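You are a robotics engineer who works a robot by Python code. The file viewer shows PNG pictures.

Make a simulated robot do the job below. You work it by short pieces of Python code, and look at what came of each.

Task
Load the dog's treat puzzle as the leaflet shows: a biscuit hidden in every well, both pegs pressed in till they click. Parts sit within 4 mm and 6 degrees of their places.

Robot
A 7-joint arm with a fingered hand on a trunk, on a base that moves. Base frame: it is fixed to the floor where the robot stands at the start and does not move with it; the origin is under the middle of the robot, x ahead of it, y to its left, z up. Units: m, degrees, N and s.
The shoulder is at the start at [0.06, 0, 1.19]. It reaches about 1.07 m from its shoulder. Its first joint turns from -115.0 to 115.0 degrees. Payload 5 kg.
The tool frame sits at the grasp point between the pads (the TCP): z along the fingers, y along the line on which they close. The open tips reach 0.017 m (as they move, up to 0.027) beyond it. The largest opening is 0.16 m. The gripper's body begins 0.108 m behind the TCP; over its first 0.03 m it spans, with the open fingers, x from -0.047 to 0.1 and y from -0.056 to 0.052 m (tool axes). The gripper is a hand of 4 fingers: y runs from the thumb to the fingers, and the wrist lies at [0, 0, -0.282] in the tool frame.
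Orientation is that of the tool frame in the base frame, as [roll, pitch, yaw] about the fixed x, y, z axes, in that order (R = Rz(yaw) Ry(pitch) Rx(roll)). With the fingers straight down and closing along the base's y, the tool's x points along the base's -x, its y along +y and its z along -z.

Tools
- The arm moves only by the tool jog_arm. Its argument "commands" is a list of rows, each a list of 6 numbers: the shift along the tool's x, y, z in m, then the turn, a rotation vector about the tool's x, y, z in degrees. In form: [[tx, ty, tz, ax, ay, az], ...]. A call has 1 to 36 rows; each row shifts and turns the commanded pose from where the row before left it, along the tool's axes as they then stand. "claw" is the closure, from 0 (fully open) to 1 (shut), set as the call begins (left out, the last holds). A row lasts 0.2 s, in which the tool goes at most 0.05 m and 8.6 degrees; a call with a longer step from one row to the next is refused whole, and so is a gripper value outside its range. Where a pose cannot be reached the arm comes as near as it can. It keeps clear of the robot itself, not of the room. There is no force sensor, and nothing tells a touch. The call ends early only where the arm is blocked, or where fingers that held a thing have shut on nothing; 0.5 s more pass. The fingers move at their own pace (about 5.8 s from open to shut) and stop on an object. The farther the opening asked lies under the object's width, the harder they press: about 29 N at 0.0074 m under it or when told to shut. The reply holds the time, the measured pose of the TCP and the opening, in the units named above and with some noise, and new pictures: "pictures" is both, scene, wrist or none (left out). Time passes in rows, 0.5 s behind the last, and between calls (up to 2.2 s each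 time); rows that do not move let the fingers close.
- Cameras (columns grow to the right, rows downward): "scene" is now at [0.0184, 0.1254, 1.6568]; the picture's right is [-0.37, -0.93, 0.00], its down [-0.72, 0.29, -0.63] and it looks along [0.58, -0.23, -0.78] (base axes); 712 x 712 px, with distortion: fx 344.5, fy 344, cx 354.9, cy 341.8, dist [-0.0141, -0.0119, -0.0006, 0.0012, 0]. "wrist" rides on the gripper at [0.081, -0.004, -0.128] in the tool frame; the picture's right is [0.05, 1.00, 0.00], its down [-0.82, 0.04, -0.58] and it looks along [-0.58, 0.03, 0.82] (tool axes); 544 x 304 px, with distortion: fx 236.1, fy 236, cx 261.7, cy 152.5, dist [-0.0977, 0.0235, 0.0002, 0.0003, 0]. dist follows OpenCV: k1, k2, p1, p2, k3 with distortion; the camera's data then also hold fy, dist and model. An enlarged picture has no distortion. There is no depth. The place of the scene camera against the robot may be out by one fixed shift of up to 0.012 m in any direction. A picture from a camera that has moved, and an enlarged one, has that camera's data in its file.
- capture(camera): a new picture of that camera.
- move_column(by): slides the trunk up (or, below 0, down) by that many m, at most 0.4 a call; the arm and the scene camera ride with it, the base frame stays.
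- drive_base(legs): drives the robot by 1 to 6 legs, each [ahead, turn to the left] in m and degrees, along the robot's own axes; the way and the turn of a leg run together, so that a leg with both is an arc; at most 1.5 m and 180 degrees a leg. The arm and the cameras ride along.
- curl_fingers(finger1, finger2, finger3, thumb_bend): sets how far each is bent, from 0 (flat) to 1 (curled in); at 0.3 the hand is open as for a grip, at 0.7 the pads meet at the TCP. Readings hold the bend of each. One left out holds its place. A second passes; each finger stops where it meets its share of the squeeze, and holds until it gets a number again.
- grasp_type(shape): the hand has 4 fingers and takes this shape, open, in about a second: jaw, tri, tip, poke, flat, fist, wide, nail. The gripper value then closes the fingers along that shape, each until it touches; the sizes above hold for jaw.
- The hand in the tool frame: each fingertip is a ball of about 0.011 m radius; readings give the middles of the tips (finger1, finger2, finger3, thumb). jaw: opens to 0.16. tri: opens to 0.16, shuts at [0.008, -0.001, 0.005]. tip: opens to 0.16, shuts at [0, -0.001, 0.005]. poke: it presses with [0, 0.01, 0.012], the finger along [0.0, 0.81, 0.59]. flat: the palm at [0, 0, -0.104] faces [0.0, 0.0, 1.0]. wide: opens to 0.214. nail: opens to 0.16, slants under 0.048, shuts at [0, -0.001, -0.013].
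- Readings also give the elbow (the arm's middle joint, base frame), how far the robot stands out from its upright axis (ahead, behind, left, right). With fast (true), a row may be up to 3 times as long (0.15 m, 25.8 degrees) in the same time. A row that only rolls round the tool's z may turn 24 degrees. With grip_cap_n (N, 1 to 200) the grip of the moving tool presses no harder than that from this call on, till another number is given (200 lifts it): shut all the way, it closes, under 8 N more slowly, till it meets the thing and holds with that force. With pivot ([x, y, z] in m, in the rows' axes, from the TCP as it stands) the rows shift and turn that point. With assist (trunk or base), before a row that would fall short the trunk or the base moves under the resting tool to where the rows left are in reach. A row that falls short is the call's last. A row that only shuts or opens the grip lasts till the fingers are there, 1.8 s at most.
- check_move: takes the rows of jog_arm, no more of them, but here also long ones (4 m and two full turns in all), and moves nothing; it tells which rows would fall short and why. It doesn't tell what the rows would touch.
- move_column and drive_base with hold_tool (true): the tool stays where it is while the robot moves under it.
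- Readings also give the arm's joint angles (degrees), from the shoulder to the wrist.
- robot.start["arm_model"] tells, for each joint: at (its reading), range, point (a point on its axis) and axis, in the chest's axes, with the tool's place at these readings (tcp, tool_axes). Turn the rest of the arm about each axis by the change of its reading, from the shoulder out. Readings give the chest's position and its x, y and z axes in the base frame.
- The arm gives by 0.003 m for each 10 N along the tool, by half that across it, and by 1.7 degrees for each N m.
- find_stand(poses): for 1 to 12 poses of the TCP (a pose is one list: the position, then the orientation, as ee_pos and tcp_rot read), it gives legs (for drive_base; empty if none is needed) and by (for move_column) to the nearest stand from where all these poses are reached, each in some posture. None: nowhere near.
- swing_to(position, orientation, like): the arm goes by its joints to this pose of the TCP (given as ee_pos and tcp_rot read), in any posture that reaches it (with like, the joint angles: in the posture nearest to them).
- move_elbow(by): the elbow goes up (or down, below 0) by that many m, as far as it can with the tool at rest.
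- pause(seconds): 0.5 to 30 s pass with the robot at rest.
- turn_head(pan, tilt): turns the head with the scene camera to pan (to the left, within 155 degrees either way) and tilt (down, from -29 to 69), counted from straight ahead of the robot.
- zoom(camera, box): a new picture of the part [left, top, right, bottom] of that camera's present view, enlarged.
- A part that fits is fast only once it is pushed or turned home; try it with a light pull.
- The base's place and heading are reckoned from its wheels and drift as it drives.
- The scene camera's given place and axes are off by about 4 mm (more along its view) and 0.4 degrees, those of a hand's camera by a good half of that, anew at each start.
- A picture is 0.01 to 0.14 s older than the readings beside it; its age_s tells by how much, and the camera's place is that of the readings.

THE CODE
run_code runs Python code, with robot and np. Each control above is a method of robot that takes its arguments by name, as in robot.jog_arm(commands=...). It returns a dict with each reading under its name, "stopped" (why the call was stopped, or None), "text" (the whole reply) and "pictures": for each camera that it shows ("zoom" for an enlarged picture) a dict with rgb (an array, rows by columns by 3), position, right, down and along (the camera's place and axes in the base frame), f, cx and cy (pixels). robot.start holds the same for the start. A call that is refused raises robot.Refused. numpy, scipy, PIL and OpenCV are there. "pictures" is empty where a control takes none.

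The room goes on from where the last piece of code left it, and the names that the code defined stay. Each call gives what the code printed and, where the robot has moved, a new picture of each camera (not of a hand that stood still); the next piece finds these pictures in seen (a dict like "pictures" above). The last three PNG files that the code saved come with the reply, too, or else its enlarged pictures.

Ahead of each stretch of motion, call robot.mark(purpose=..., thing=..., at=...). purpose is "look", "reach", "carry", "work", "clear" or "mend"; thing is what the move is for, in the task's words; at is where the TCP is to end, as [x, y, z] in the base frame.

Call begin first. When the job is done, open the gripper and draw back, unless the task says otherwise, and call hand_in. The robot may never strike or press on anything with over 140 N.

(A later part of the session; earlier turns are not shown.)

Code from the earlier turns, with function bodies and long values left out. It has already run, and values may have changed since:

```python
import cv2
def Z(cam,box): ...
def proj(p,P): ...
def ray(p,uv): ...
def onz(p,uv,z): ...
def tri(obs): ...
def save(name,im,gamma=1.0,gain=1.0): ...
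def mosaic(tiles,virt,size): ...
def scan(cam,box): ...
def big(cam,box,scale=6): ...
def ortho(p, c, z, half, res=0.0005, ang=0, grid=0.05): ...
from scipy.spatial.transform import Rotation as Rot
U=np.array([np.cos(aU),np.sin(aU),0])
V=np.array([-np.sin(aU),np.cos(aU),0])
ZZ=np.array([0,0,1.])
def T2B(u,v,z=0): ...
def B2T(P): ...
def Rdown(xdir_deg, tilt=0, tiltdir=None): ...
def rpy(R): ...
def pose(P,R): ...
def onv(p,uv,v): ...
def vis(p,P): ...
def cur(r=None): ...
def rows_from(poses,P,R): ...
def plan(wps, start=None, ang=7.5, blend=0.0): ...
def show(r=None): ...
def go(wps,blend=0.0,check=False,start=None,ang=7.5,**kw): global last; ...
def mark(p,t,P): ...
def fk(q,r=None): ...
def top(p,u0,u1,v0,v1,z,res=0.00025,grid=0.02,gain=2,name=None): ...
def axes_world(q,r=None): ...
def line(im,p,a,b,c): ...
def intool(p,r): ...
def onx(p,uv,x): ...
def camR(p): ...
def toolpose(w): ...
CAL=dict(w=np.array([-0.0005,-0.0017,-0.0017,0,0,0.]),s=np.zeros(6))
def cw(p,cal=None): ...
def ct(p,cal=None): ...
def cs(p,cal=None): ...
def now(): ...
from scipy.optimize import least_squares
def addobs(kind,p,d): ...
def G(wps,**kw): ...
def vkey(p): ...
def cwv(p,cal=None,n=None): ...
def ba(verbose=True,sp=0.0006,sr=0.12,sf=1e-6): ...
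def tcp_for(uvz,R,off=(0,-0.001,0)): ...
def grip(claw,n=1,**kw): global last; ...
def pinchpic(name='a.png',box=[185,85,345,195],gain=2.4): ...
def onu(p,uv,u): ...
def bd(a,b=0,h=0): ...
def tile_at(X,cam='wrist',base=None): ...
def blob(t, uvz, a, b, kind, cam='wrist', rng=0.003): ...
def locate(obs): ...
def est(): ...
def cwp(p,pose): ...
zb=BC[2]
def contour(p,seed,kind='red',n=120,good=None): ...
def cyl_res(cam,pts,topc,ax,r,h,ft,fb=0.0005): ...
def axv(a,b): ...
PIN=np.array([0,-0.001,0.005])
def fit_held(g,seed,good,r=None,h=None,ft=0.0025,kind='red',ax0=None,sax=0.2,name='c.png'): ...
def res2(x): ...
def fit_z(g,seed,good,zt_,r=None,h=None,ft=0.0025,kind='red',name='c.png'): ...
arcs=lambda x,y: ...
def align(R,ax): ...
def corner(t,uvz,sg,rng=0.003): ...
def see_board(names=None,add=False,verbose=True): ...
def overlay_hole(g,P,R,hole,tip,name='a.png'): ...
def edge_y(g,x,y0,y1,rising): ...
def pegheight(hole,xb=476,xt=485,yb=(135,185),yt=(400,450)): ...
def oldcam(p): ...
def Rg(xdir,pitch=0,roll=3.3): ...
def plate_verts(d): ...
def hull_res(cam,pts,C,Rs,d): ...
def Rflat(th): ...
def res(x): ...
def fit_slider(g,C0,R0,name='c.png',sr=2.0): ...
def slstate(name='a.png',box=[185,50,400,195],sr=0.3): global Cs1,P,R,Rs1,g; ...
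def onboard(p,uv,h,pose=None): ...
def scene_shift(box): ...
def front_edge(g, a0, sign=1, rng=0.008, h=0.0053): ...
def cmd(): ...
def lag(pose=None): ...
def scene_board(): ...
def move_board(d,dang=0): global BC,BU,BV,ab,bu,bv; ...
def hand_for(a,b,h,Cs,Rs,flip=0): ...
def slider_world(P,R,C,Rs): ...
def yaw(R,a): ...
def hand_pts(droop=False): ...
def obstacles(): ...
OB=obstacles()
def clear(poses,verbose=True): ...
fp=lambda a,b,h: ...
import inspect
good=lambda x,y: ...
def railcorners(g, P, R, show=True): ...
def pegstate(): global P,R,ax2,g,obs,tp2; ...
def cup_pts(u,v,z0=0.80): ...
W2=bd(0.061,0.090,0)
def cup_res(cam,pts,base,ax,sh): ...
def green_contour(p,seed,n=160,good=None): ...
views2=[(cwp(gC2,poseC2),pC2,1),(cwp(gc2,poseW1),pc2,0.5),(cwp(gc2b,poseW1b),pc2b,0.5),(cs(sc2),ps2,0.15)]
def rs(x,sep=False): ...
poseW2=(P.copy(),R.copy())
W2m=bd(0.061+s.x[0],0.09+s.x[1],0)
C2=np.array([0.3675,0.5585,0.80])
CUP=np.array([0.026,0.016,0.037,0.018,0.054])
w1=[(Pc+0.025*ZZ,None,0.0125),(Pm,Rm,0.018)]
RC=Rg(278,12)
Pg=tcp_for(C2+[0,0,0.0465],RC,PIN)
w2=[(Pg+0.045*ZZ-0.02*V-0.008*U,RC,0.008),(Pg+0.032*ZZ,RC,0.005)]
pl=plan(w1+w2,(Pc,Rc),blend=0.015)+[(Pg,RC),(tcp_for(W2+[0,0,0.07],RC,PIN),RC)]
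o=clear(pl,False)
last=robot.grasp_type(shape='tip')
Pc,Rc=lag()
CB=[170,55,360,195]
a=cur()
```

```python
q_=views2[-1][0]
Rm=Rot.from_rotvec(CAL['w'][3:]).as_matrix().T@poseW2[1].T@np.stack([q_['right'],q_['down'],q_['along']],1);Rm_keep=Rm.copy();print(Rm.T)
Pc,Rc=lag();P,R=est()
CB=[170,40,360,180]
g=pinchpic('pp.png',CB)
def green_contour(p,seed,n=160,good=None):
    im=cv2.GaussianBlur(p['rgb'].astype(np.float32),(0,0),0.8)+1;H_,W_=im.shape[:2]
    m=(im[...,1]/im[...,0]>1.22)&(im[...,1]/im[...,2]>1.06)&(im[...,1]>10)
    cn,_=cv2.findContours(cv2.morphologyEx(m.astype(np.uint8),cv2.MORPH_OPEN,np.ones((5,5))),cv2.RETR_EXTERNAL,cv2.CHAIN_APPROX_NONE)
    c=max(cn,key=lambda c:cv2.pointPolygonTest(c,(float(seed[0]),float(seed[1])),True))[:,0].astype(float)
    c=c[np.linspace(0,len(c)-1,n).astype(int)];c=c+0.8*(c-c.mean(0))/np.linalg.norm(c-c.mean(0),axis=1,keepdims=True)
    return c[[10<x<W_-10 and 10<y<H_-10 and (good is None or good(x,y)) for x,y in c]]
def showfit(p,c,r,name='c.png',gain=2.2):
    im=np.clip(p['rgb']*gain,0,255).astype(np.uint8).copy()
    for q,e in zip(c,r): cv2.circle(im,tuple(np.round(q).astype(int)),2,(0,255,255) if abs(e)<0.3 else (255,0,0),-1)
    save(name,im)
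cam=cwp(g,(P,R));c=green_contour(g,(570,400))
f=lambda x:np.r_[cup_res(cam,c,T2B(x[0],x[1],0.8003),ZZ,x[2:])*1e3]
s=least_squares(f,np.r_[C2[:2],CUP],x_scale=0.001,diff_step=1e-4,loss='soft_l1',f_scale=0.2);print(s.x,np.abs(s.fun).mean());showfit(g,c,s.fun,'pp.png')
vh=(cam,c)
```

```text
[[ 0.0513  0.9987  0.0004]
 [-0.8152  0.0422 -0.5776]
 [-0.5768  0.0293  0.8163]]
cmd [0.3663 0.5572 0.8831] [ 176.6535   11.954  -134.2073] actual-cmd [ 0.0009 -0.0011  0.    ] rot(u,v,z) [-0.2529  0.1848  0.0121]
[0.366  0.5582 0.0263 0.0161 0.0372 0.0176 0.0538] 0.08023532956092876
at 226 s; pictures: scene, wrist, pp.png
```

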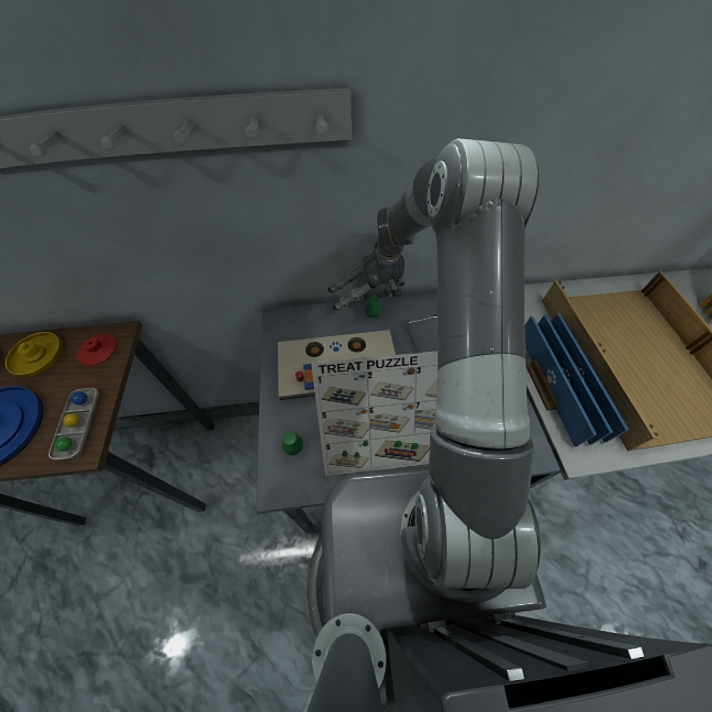

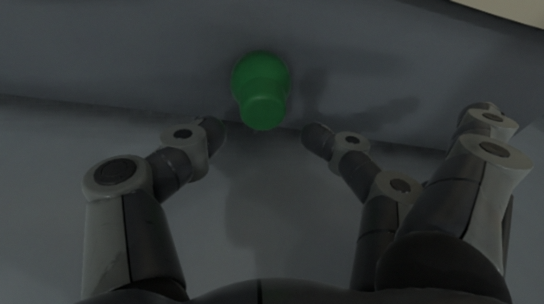

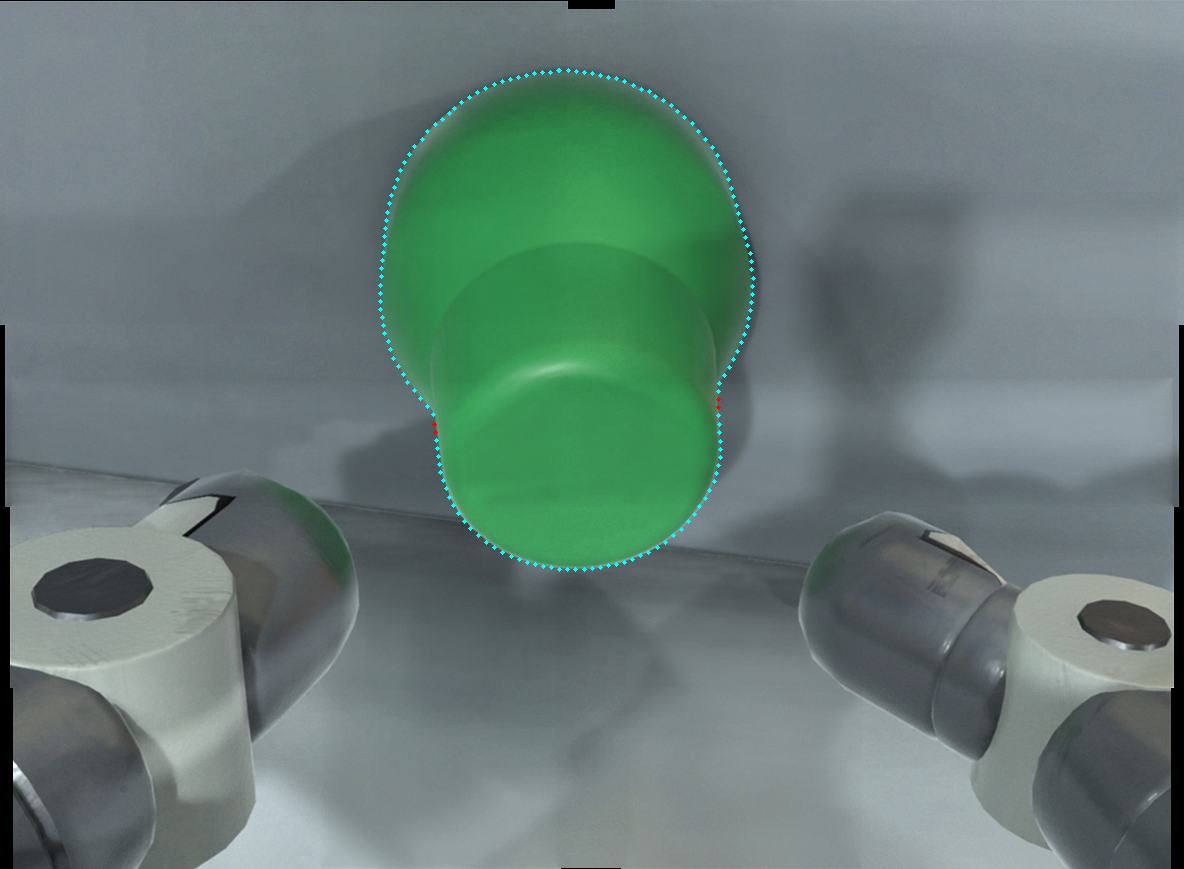

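```python
C2=np.array([s.x[0],s.x[1],0.8003]);CUP=np.array([0.0262,0.016,0.0372,0.0177,0.0538])
Pg=tcp_for(C2+[0,0,0.0465],RC,(0,-0.0015,0.005))+(Pc-P)*0.5
go([(Pg+0.016*ZZ,RC,0.008),(Pg,RC,0.0055)],start=(Pc,Rc))
Pc,Rc=lag();P,R=est()
g=pinchpic('pp.png',CB);cam=cwp(g,(P,R));c=green_contour(g,(570,560))
f=lambda x:np.r_[cup_res(cam,c,T2B(*x[:3]),ZZ,CUP)*1e3]
s=least_squares(f,C2,x_scale=0.001,diff_step=1e-4,loss='soft_l1',f_scale=0.2);print(s.x,np.abs(s.fun).mean());showfit(g,c,s.fun,'pp.png')
cb=R.T@(T2B(*s.x)-P);cax=R.T@ZZ;print('base in tool',cb,cax,'neck',cb+cax*0.0465)
vg=(g,c,P.copy(),R.copy())
```

```text
t 227.2 stop None uvz [0.3651 0.5569 0.8519] rot [176.5, 11.8, -134.4] open 0.05 q [6.0, 51.1, 7.9, 89.3, -8.7, 33.7, -111.5] chest z 1.1895
cmd [0.3647 0.5576 0.8518] [ 176.6586   11.9796 -134.1562] actual-cmd [0.0006 0.     0.0005] rot(u,v,z) [-0.2388  0.1951 -0.1929]
[0.3659 0.5591 0.8014] 0.15896478231825162
base in tool [ 0.009  -0.0039  0.05  ] [-0.204   0.061  -0.9771] neck [-0.0005 -0.0011  0.0046]
at 227 s; pictures: scene, wrist, pp.png
```

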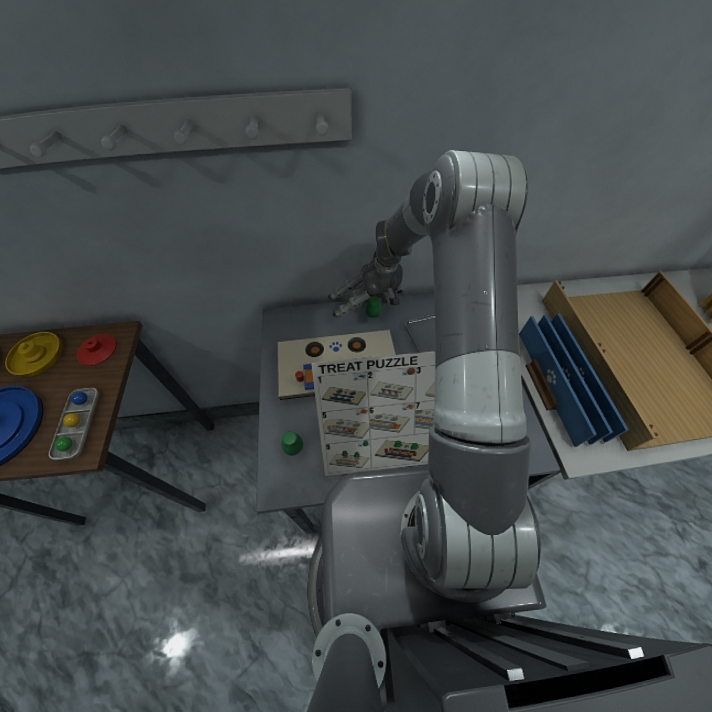

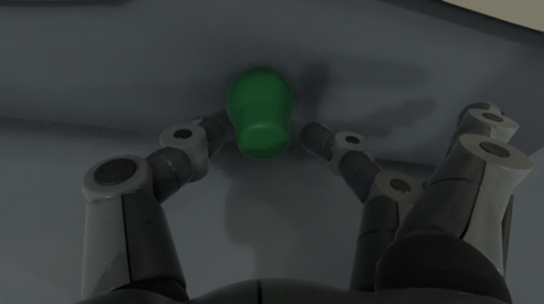

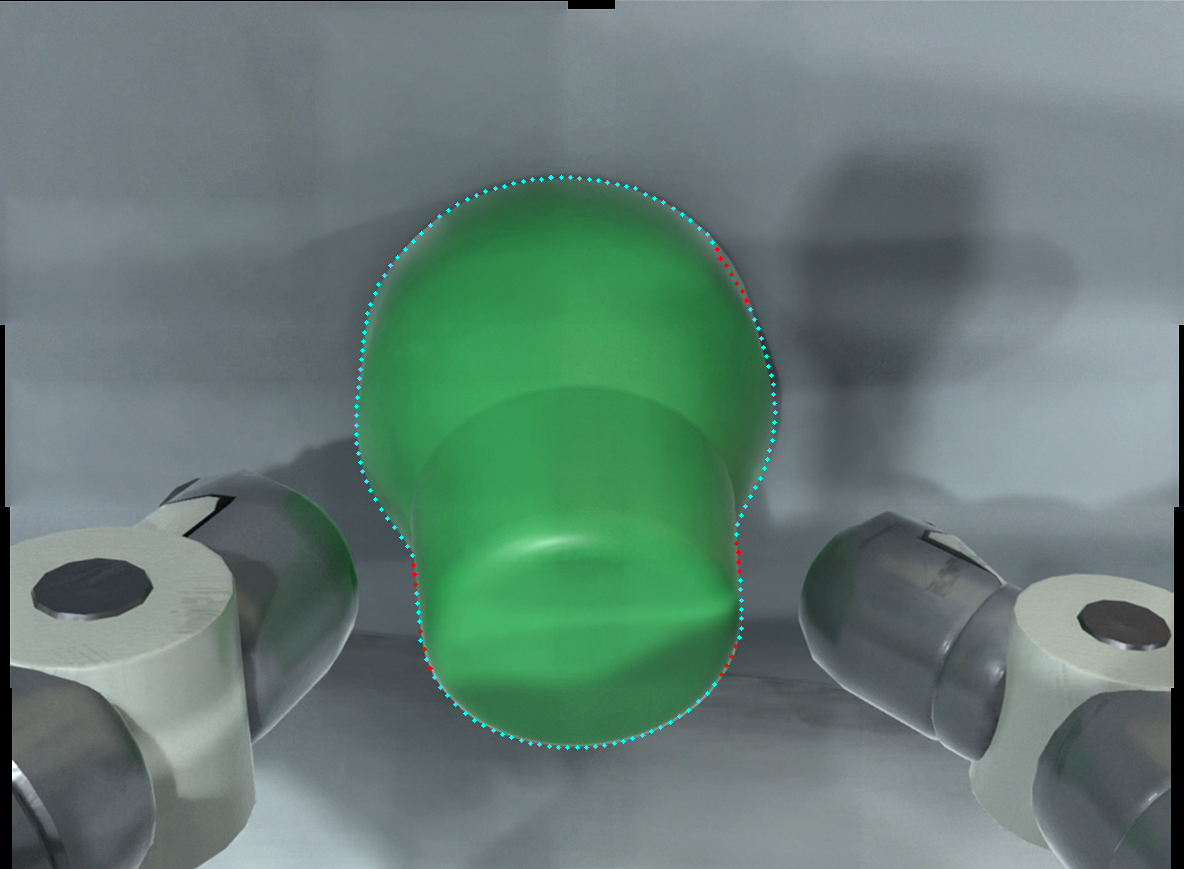

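```python
grip(0.87,grip_cap_n=12)
mark('carry','far cup',tcp_for(W2m+[0,0,-0.0145],RC,cb))
Pc,Rc=lag()
go([(Pc+0.02*ZZ,None,0.007)],start=(Pc,Rc))
Pc,Rc=lag();P,R=est()
g=pinchpic('pp.png',CB)
```

```text
t 228.5 stop None uvz [0.3651 0.5568 0.8518] rot [176.3, 11.8, -134.2] open 0.0343 q [6.0, 51.1, 7.9, 89.3, -8.7, 33.7, -111.5] chest z 1.1895
[0.0003, 0.0249, 0.0063] [-0.0002, -0.0295, 0.0034] [0.15, 0.63, 0.14, 0.61]
cmd [0.3645 0.5574 0.8519] [ 176.7567   11.9885 -134.0926] actual-cmd [ 0.0007 -0.      0.0003] rot(u,v,z) [-0.2785  0.379  -0.1157]
t 229.5 stop None uvz [0.3646 0.5572 0.872 ] rot [176.3, 11.8, -134.2] open 0.0343 q [6.0, 49.0, 8.0, 89.7, -9.2, 35.6, -111.7] chest z 1.1895
cmd [0.3645 0.5574 0.8722] [ 176.698    11.9901 -134.1312] actual-cmd [-0.0001  0.0001  0.    ] rot(u,v,z) [-0.267   0.3515 -0.0337]
at 230 s; pictures: scene, wrist, pp.png
```

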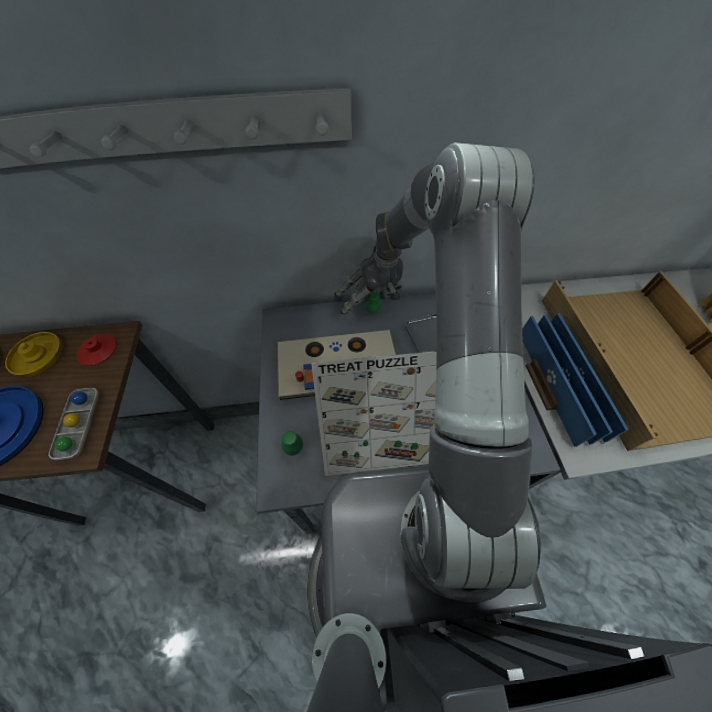

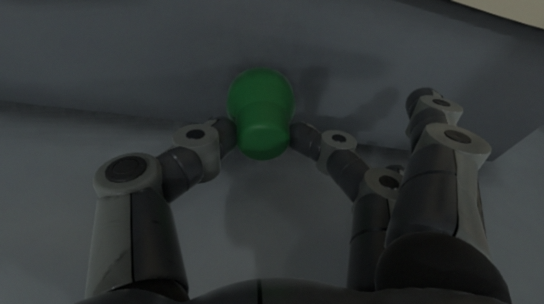

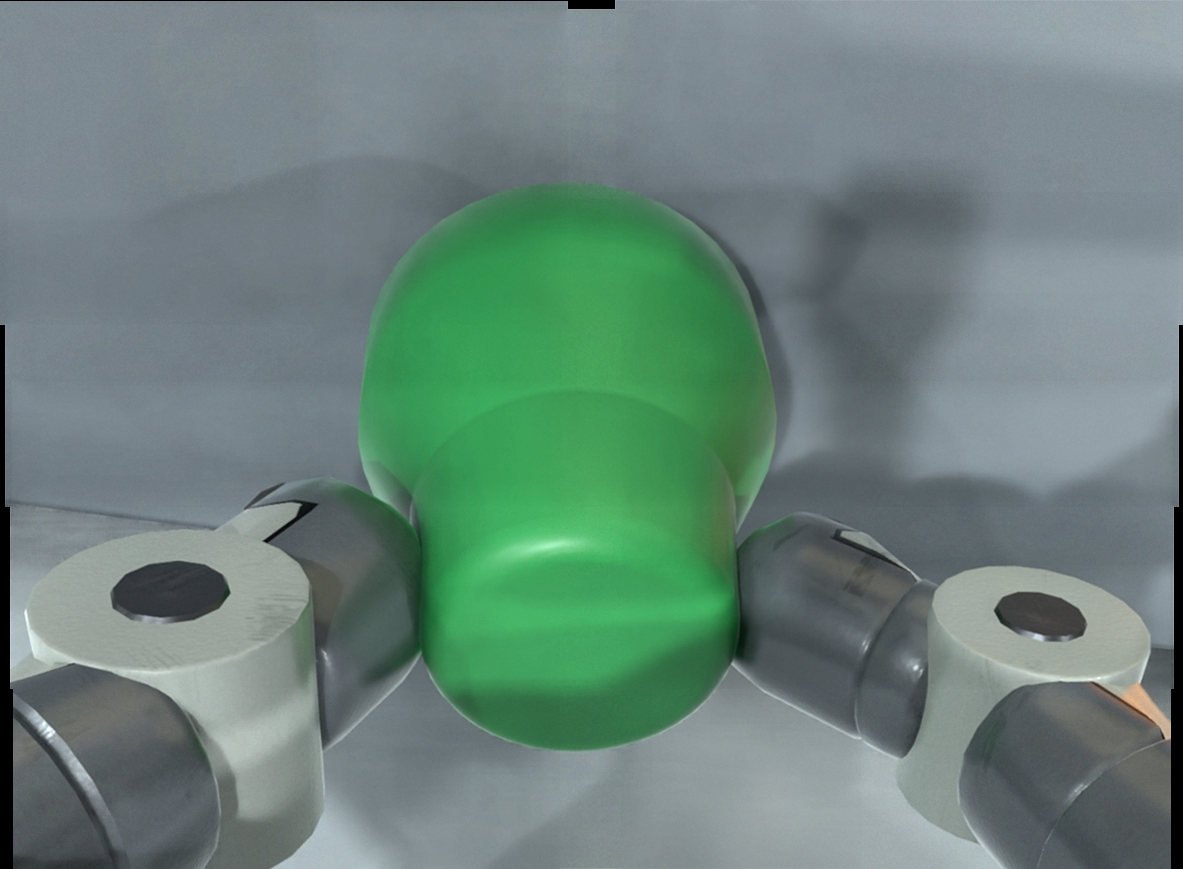

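```python
def cup_res(cam,pts,base,ax,sh):
    r0,h0,h1,r1,h2,r2=sh;D=ray(cam,pts);o=cam['position']-base;t0=-(D@(o-ax*0.03))
    T=t0[:,None]+np.linspace(-0.05,0.05,801)[None];X=o+T[...,None]*D[:,None];z=X@ax;rho=np.sqrt(np.maximum((X*X).sum(2)-z*z,0))
    n=np.array([h1-h0,r0-r1]);n=n/np.linalg.norm(n)
    d1=np.maximum.reduce([rho-r0,-z,(rho-r0)*n[0]+(z-h0)*n[1],z-h1])
    f=0.003;a=rho-(r1+(r2-r1)*(z-h1)/(h2-h1))+f;b=z-h2+f
    d2=np.maximum(np.hypot(np.maximum(a,0),np.maximum(b,0))+np.minimum(np.maximum(a,b),0)-f,h0-z)
    return np.minimum(d1,d2).min(1)
camg=cwp(vg[0],vg[2:])
f=lambda x:np.r_[cup_res(vh[0],vh[1],T2B(x[0],x[1],0.8006),ZZ,x[4:]),cup_res(camg,vg[1],T2B(x[2],x[3],0.8006),ZZ,x[4:])]*1e3
s=least_squares(f,np.r_[C2[:2],C2[:2],CUP[:5],0.017],x_scale=0.001,diff_step=1e-4,loss='soft_l1',f_scale=0.2);print(s.x,np.abs(s.fun).mean());CUP=s.x[4:].copy()
cb=vg[3].T@(T2B(s.x[2],s.x[3],0.8006)-vg[2]);print(cb,cax)
def cup_in_hand(g,cb,cax,name='pp.png'):
    c=green_contour(g,(570,560),200,lambda x,y:not(500<y<660));cam=ct(g)
    A=lambda x:np.array([x[3],x[4],-1])/np.linalg.norm([x[3],x[4],1])
    f=lambda x:np.r_[cup_res(cam,c,x[:3]-1,A(x-1),CUP)*1e3,(x[2]-1-cb[2])*500]
    s=least_squares(f,np.r_[cb,cax[:2]/-cax[2]]+1,x_scale=[0.001]*3+[0.02]*2,diff_step=5e-5,loss='soft_l1',f_scale=0.15)
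    if name: showfit(g,c,s.fun,name)
    print('base',s.x[:3]-1,'axis',A(s.x-1),'res',np.abs(s.fun).mean().round(2));return s.x[:3]-1,A(s.x-1)
cb2,cax2=cup_in_hand(g,cb,cax)
RW=align(RC,(cax+cax2)/2);Pw=tcp_for(W2m+[0,0,0.006],RW,cb2)
w=[(Pc+0.022*ZZ-0.012*V-0.006*U,None,0.012),(Pw+0.016*ZZ+0.012*V+0.006*U,RW,0.025),(Pw,None,0.007)]
pl=plan(w,(Pc,Rc),blend=0.02);print(len(pl),B2T(Pw));o=clear(pl,False);print(o)
for p_,r_ in pl: print(B2T(p_+r_@cb2))
go(w,start=(Pc,Rc),blend=0.02,check=True)
```

```text
[0.3661 0.5579 0.3657 0.5596 0.0262 0.0165 0.0326 0.0193 0.0546 0.0171] 0.10534887574783616
[ 0.0086 -0.0039  0.0509] [-0.204   0.061  -0.9771]
base [ 0.0088 -0.0035  0.0494] axis [-0.1986  0.0438 -0.9791] res 0.45
12 [0.2945 0.4205 0.8795]
{'leaflet': (0.096, 11, [0.08, -0.0, -0.13]), 'props': (0.107, 11, [0.08, -0.0, -0.13]), 'blue': (0.358, 0, [0.0, -0.06, -0.05]), 'wall': (0.026, 0, [-0.05, 0.0, -0.18]), 'cup1': (0.195, 11, [0.03, 0.12, -0.02])}
[0.3628 0.5552 0.8293]
[0.3607 0.5509 0.8363]
[0.3573 0.5442 0.8412]
[0.3492 0.5283 0.8442]
[0.3396 0.5095 0.8444]
[0.33   0.4906 0.8446]
[0.3203 0.4717 0.8448]
[0.3107 0.4529 0.845 ]
[0.3026 0.437  0.8432]
[0.2992 0.4303 0.8397]
[0.2971 0.426  0.8346]
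[0.2951 0.422  0.8293]
12 every row is in reach
fingertips at the last pose, as now bent (base frame): [[0.7, 0.034, 0.876], [0.775, 0.004, 0.875], [0.739, 0.077, 0.889], [0.814, -0.034, 0.875]]
at 230 s; pictures: scene, wrist, pp.png
```

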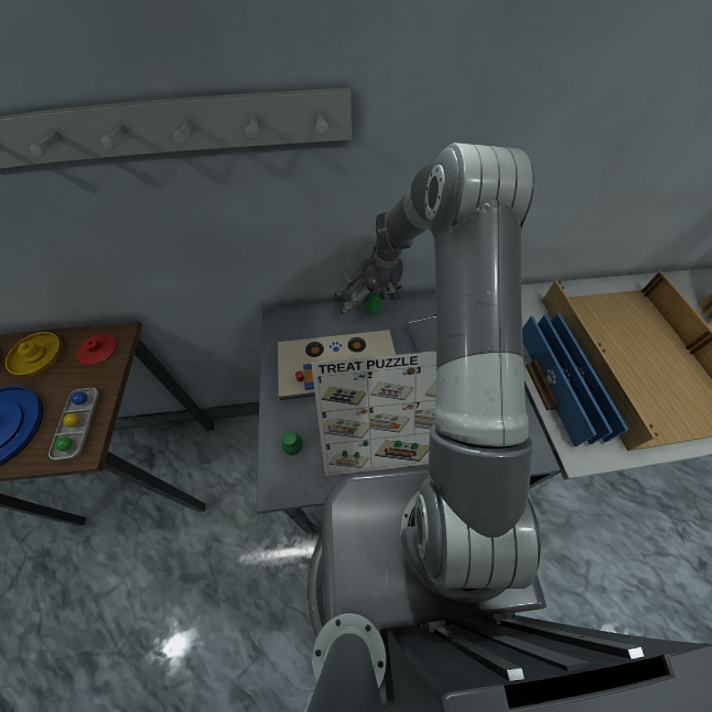

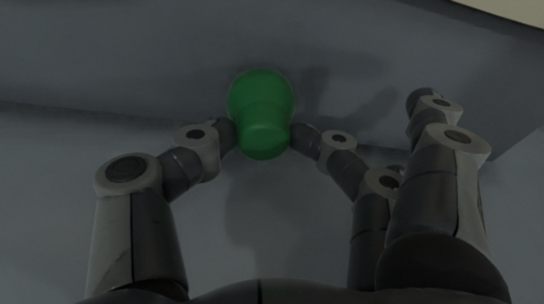

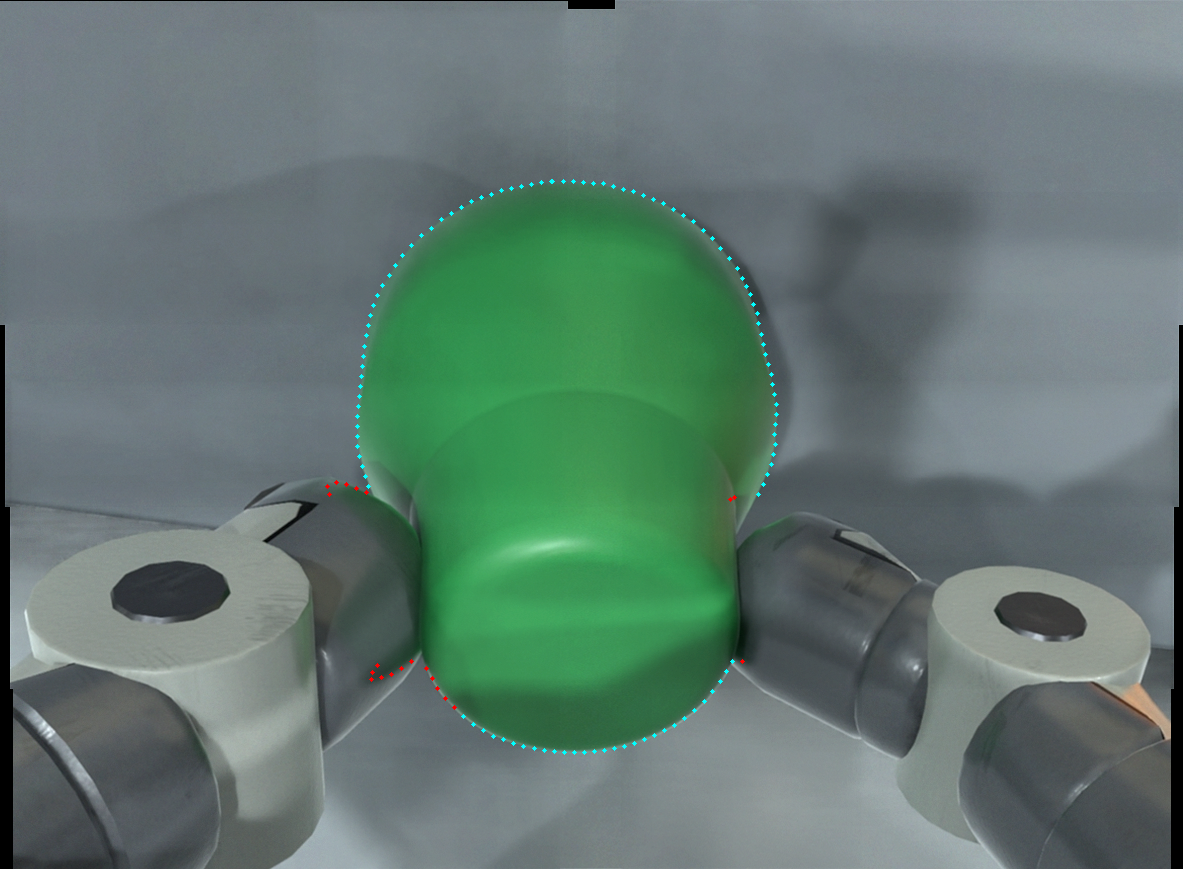

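```python
cbm=(cb+cb2)/2;cbm[0]=0.0084
Pw=tcp_for(W2m+[0,0,0.006],RW,cbm)
w=[(Pc+0.022*ZZ-0.012*V-0.006*U,None,0.012),(Pw+0.016*ZZ+0.004*V+0.002*U,RW,0.022),(Pw,None,0.005)]
go(w,start=(Pc,Rc),blend=0.02)
Pc,Rc=lag();P,R=est()
obs=see_board();P,R=locate(obs)
g=pinchpic('pp.png',CB)
```

```text
t 232.7 stop None uvz [0.2933 0.4194 0.8798] rot [176.8, 11.4, -134.2] open 0.0343 q [-1.8, 34.9, 6.7, 117.3, -4.2, 19.4, -99.9] chest z 1.1895
cmd [0.2941 0.4201 0.88  ] [ 176.9259   11.6572 -134.2092] actual-cmd [-0.0011 -0.0004  0.0003] rot(u,v,z) [-0.2136  0.1334  0.0309]
paw d [-0.002   0.0005]
p1 d [-0.0021  0.0005]
p2 d [-0.0021  0.0006]
p3 d [-0.002   0.0006]
p4 d [-0.002   0.0006]
bdFR d [-0.0015  0.0008]
noise [ 0.0009 -0.0015 -0.0006] [-0.0133  0.0009 -0.0501] max res 0.45 sd [0.0001 0.0002 0.0002] TCP [0.2946 0.4199 0.8803]
at 233 s; pictures: scene, wrist, pp.png
```

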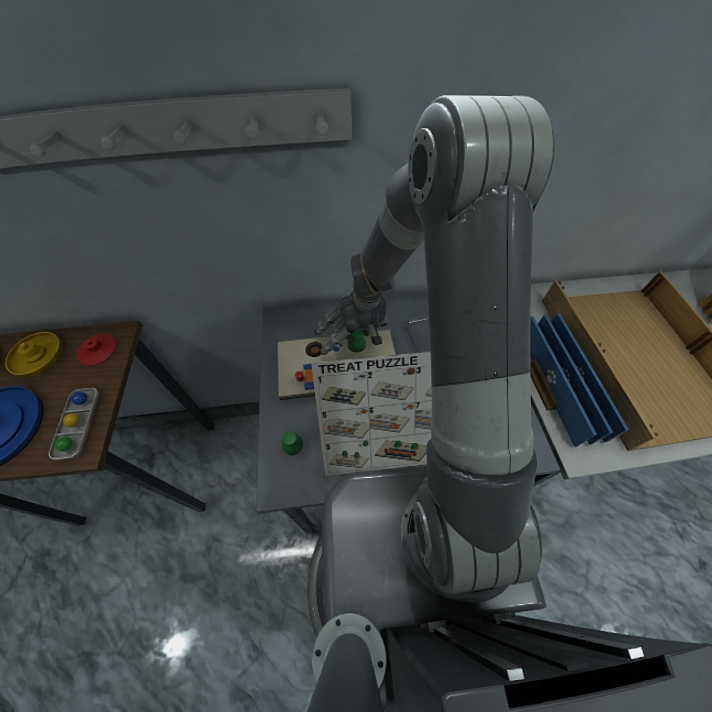

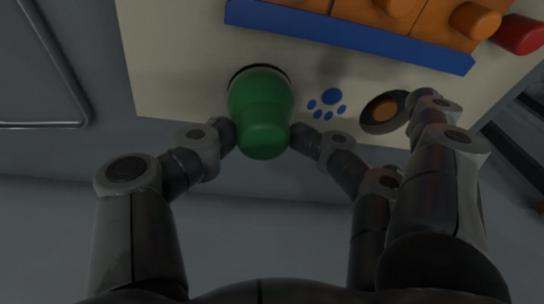

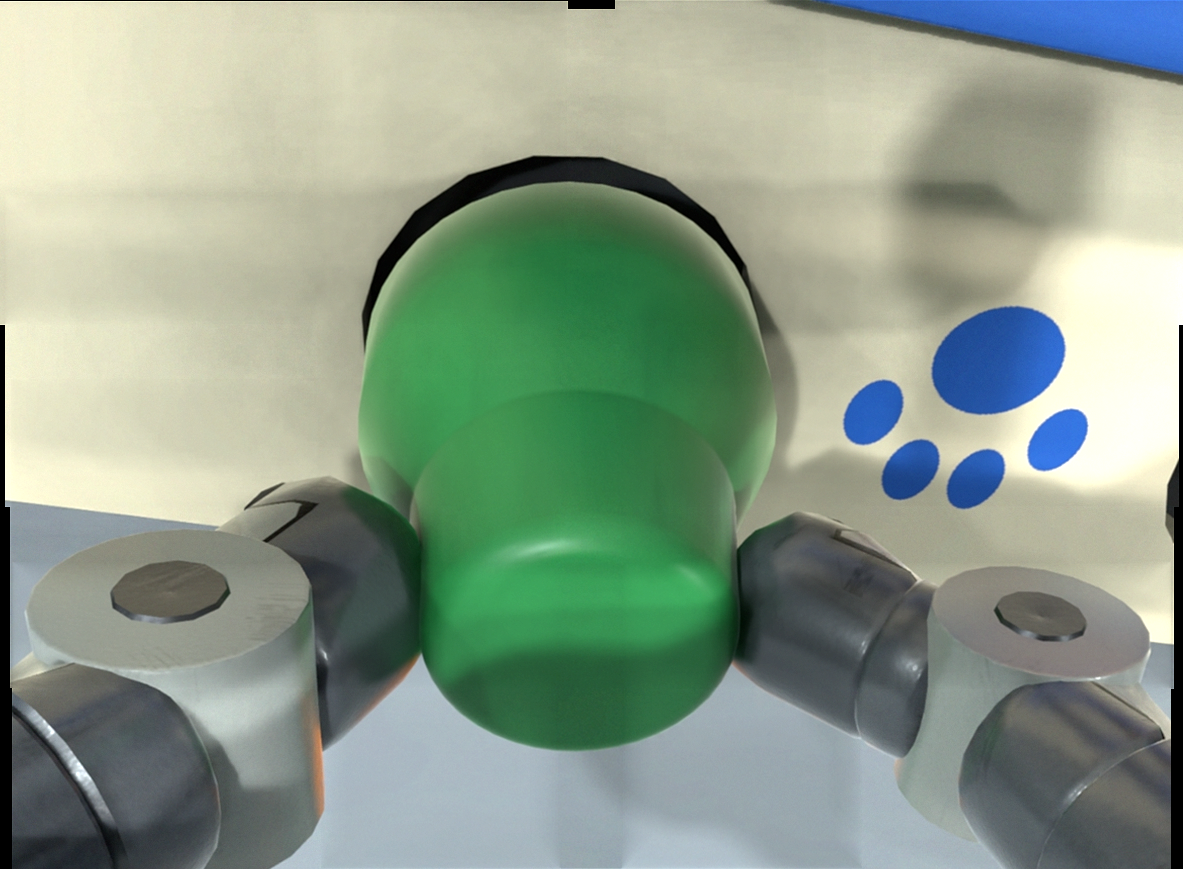

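```python
def circ(e,r=None):
    f=(lambda x:np.linalg.norm(e-x[:2],axis=1)-(r or x[2]))
    s=least_squares(f,np.r_[e.mean(0)+[0,0.015],0.027],x_scale=0.001);return s.x,np.abs(s.fun).max()
e=onboard(g,[[362,318],[376,262],[415,211],[469,175],[534,156],[603,157],[665,178],[714,216],[747,268]],0)
print('well',circ(e),circ(e,0.027))
rim=np.array([[385,283],[400,260],[425,234],[450,213],[500,191],[560,182],[610,185],[660,202],[700,227],[730,260],[745,283]],float)
hh=B2T(P+R@cbm)[2]-zb;print('h',hh,B2T(P+R@cbm)-W2m)
for dh in (-0.002,0,0.002): print(dh,circ(onboard(g,rim,hh+dh)),circ(onboard(g,rim,hh+dh),0.026*(1-dh/0.17)))
im=np.clip(g['rgb'][130:380,330:800]*2.4,0,255).astype(np.uint8).copy();im=cv2.resize(im,None,fx=2.5,fy=2.5,interpolation=cv2.INTER_CUBIC)
for q in rim: cv2.circle(im,tuple(np.round((q-[330,130])*2.5+0.75).astype(int)),2,(255,0,0),-1)
save('a.png',im)
```

```text
well (array([0.0613, 0.0902, 0.027 ]), np.float64(0.0001279349576839145)) (array([0.0613, 0.0901, 0.027 ]), np.float64(0.0001396117416481782))
h 0.006113711448457848 [ 0.0001 -0.0003  0.0061]
-0.002 (array([0.0608, 0.091 , 0.0264]), np.float64(0.00015408307147854114)) (array([0.0608, 0.0908, 0.027 ]), np.float64(0.00014907396464333353))
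0 (array([0.0611, 0.0897, 0.0261]), np.float64(0.00015220871206508488)) (array([0.0611, 0.0896, 0.027 ]), np.float64(0.00014790936181009046))
0.002 (array([0.0615, 0.0884, 0.0258]), np.float64(0.00015033431747399004)) (array([0.0615, 0.0883, 0.027 ]), np.float64(0.00014675275698772597))
at 233 s; pictures: a.png
```

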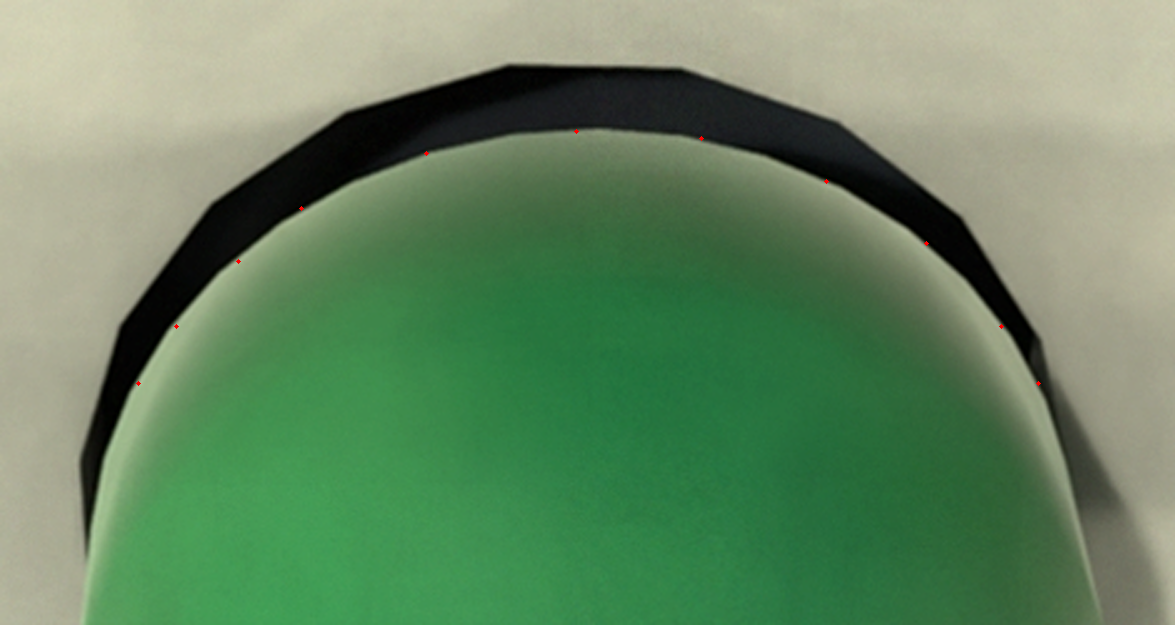

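```python
def well_fit(g,P,R,W,cbm,name='a.png'):
    cam=cwp(g,(P,R));im=cv2.GaussianBlur(g['rgb'].astype(np.float32),(0,0),0.7);hh=B2T(P+R@cbm)[2]-zb
    d=B2T(cam['position'])-W;a0=np.arctan2(d[1],d[0]);E=[];Rr=[]
    for a in a0+np.radians(np.linspace(-55,55,45)):
        rr=np.linspace(0.031,0.019,241);X=proj(cam,np.array([T2B(*W)+r*(np.cos(a)*U+np.sin(a)*V) for r in rr])).astype(np.float32)
        pr=cv2.remap(im[...,1],X[None,:,0],X[None,:,1],cv2.INTER_LINEAR)[0];dd=np.convolve(np.gradient(pr),np.ones(5),'same')
        i=dd.argmin();j=i+dd[i:].argmax();E.append(X[i]);Rr.append(X[j])
    E=np.array(E,float);Rr=np.array(Rr,float)
    def rc(e,r):
        s=least_squares(lambda x:(np.linalg.norm(e-x,axis=1)-r)*1e3,W[:2],loss='soft_l1',f_scale=0.2,x_scale=0.001);return s.x,np.median(np.abs(s.fun))
    cw_,r1=rc(B2T(onz(cam,E,zb))[:,:2],0.0268);cc,r2=rc(B2T(onz(cam,Rr,zb+max(hh,0)))[:,:2],0.026)
    print('h',round(hh,4),'well-model',cw_-W[:2],'cup-well',cc-cw_,'res',round(r1,2),round(r2,2))
    v=cv2.resize(np.clip(g['rgb'][130:380,330:800]*2.4,0,255).astype(np.uint8),None,fx=2.5,fy=2.5,interpolation=cv2.INTER_CUBIC)
    for Q,col in ((E,(255,0,0)),(Rr,(255,255,0))):
        for q in Q: cv2.circle(v,tuple(np.round((q-[330,130])*2.5+0.75).astype(int)),1,col,-1)
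    save(name,v);return cc-cw_,hh
d,hh=well_fit(g,P,R,W2m,cbm)
go([(Pc-d[0]*U-d[1]*V-0.0045*ZZ,None,0.0025)],start=(Pc,Rc))
Pc,Rc=lag()
obs=see_board(verbose=False);P,R=locate(obs)
g=big('wrist',CB);d,hh=well_fit(g,P,R,W2m,cbm)
```

```text
h 0.0061 well-model [ 0.     -0.0001] cup-well [-0.0001 -0.0005] res 0.08 0.03
t 233.4 stop None uvz [0.2943 0.4211 0.8754] rot [176.7, 11.3, -134.3] open 0.0343 q [-1.7, 35.7, 6.7, 117.1, -4.2, 18.8, -99.8] chest z 1.1895
cmd [0.2943 0.4207 0.8755] [ 176.9396   11.6111 -134.1787] actual-cmd [-0.0001  0.0008  0.0004] rot(u,v,z) [-0.3086  0.1814 -0.0916]
noise [-0.0003 -0.0022 -0.0017] [-0.0225  0.0016 -0.0086] max res 0.39 sd [0.0001 0.0002 0.0002] TCP [0.2955 0.4204 0.8748]
h 0.0006 well-model [ 0.0001 -0.0001] cup-well [ 0.0007 -0.0001] res 0.08 0.03
at 233 s; pictures: scene, wrist, a.png
```

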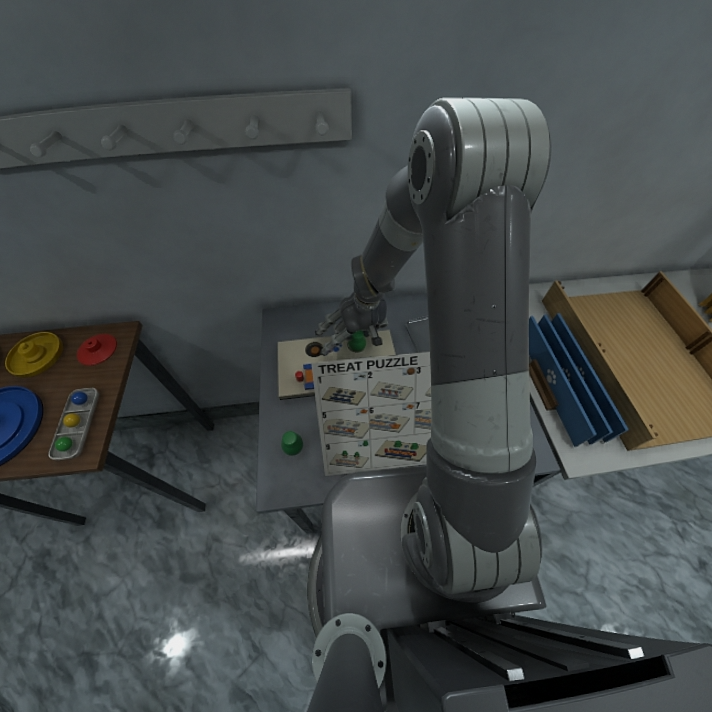

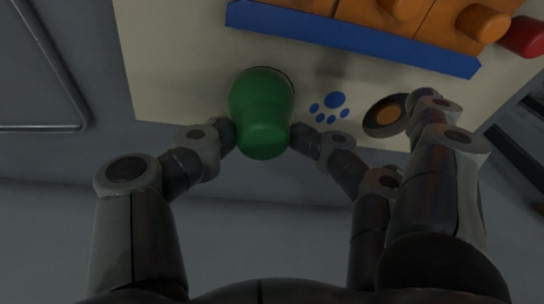

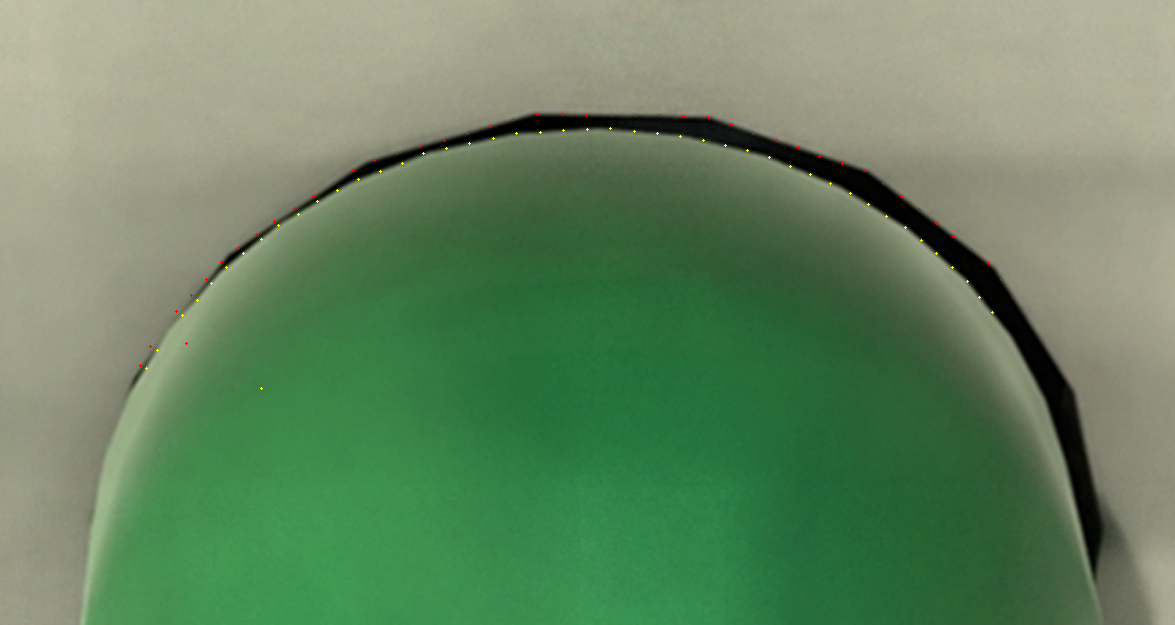

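```python
go([(Pc-0.0008*U+0.0001*V-0.0003*ZZ,None,0.002),(Pc-0.001*U+0.0002*V-0.003*ZZ,None,0.0015),(Pc-0.001*U+0.0002*V-0.007*ZZ,None,0.002)],start=(Pc,Rc))
Pc,Rc=lag()
obs=see_board(verbose=False);P,R=locate(obs)
hh=B2T(P+R@cbm)[2]-zb;print(hh,B2T(P+R@cbm)-W2m)
if hh<-0.0045:
    go([(Pc-(0.0155+hh)*ZZ,None,0.003)],start=(Pc,Rc))
    Pc,Rc=lag()
    obs=see_board(verbose=False);P,R=locate(obs);print(B2T(P+R@cbm)-W2m)
g=pinchpic('pp.png',CB)
```

```text
t 234.7 stop None uvz [0.2927 0.4206 0.8674] rot [176.8, 11.4, -134.2] open 0.0343 q [-2.0, 36.6, 6.6, 116.9, -4.1, 17.9, -99.3] chest z 1.1895
cmd [0.2932 0.4208 0.8685] [ 176.9281   11.6195 -134.2175] actual-cmd [-0.0007 -0.0003 -0.0006] rot(u,v,z) [-0.1968  0.1021 -0.0172]
noise [ 0.0014 -0.0009 -0.0004] [-0.0168 -0.0196 -0.0035] max res 0.21 sd [0.0001 0.0002 0.0002] TCP [0.2938 0.4209 0.8679]
-0.006266525778536924 [-0.0006  0.0008 -0.0063]
t 236.0 stop None uvz [0.2945 0.4206 0.8594] rot [176.8, 11.4, -134.3] open 0.0342 q [-1.9, 37.7, 6.6, 116.7, -4.0, 16.8, -99.0] chest z 1.1895
cmd [0.2932 0.4207 0.8592] [ 176.9415   11.6991 -134.2169] actual-cmd [ 0.0008 -0.0003  0.0003] rot(u,v,z) [-0.3003  0.0702  0.0003]
noise [ 0.0011 -0.0006 -0.0004] [ 0.0397  0.0435 -0.093 ] max res 0.53 sd [0.0001 0.0002 0.0002] TCP [0.2946 0.4208 0.8593]
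[ 0.0002  0.0006 -0.0149]
at 236 s; pictures: scene, wrist, pp.png
```

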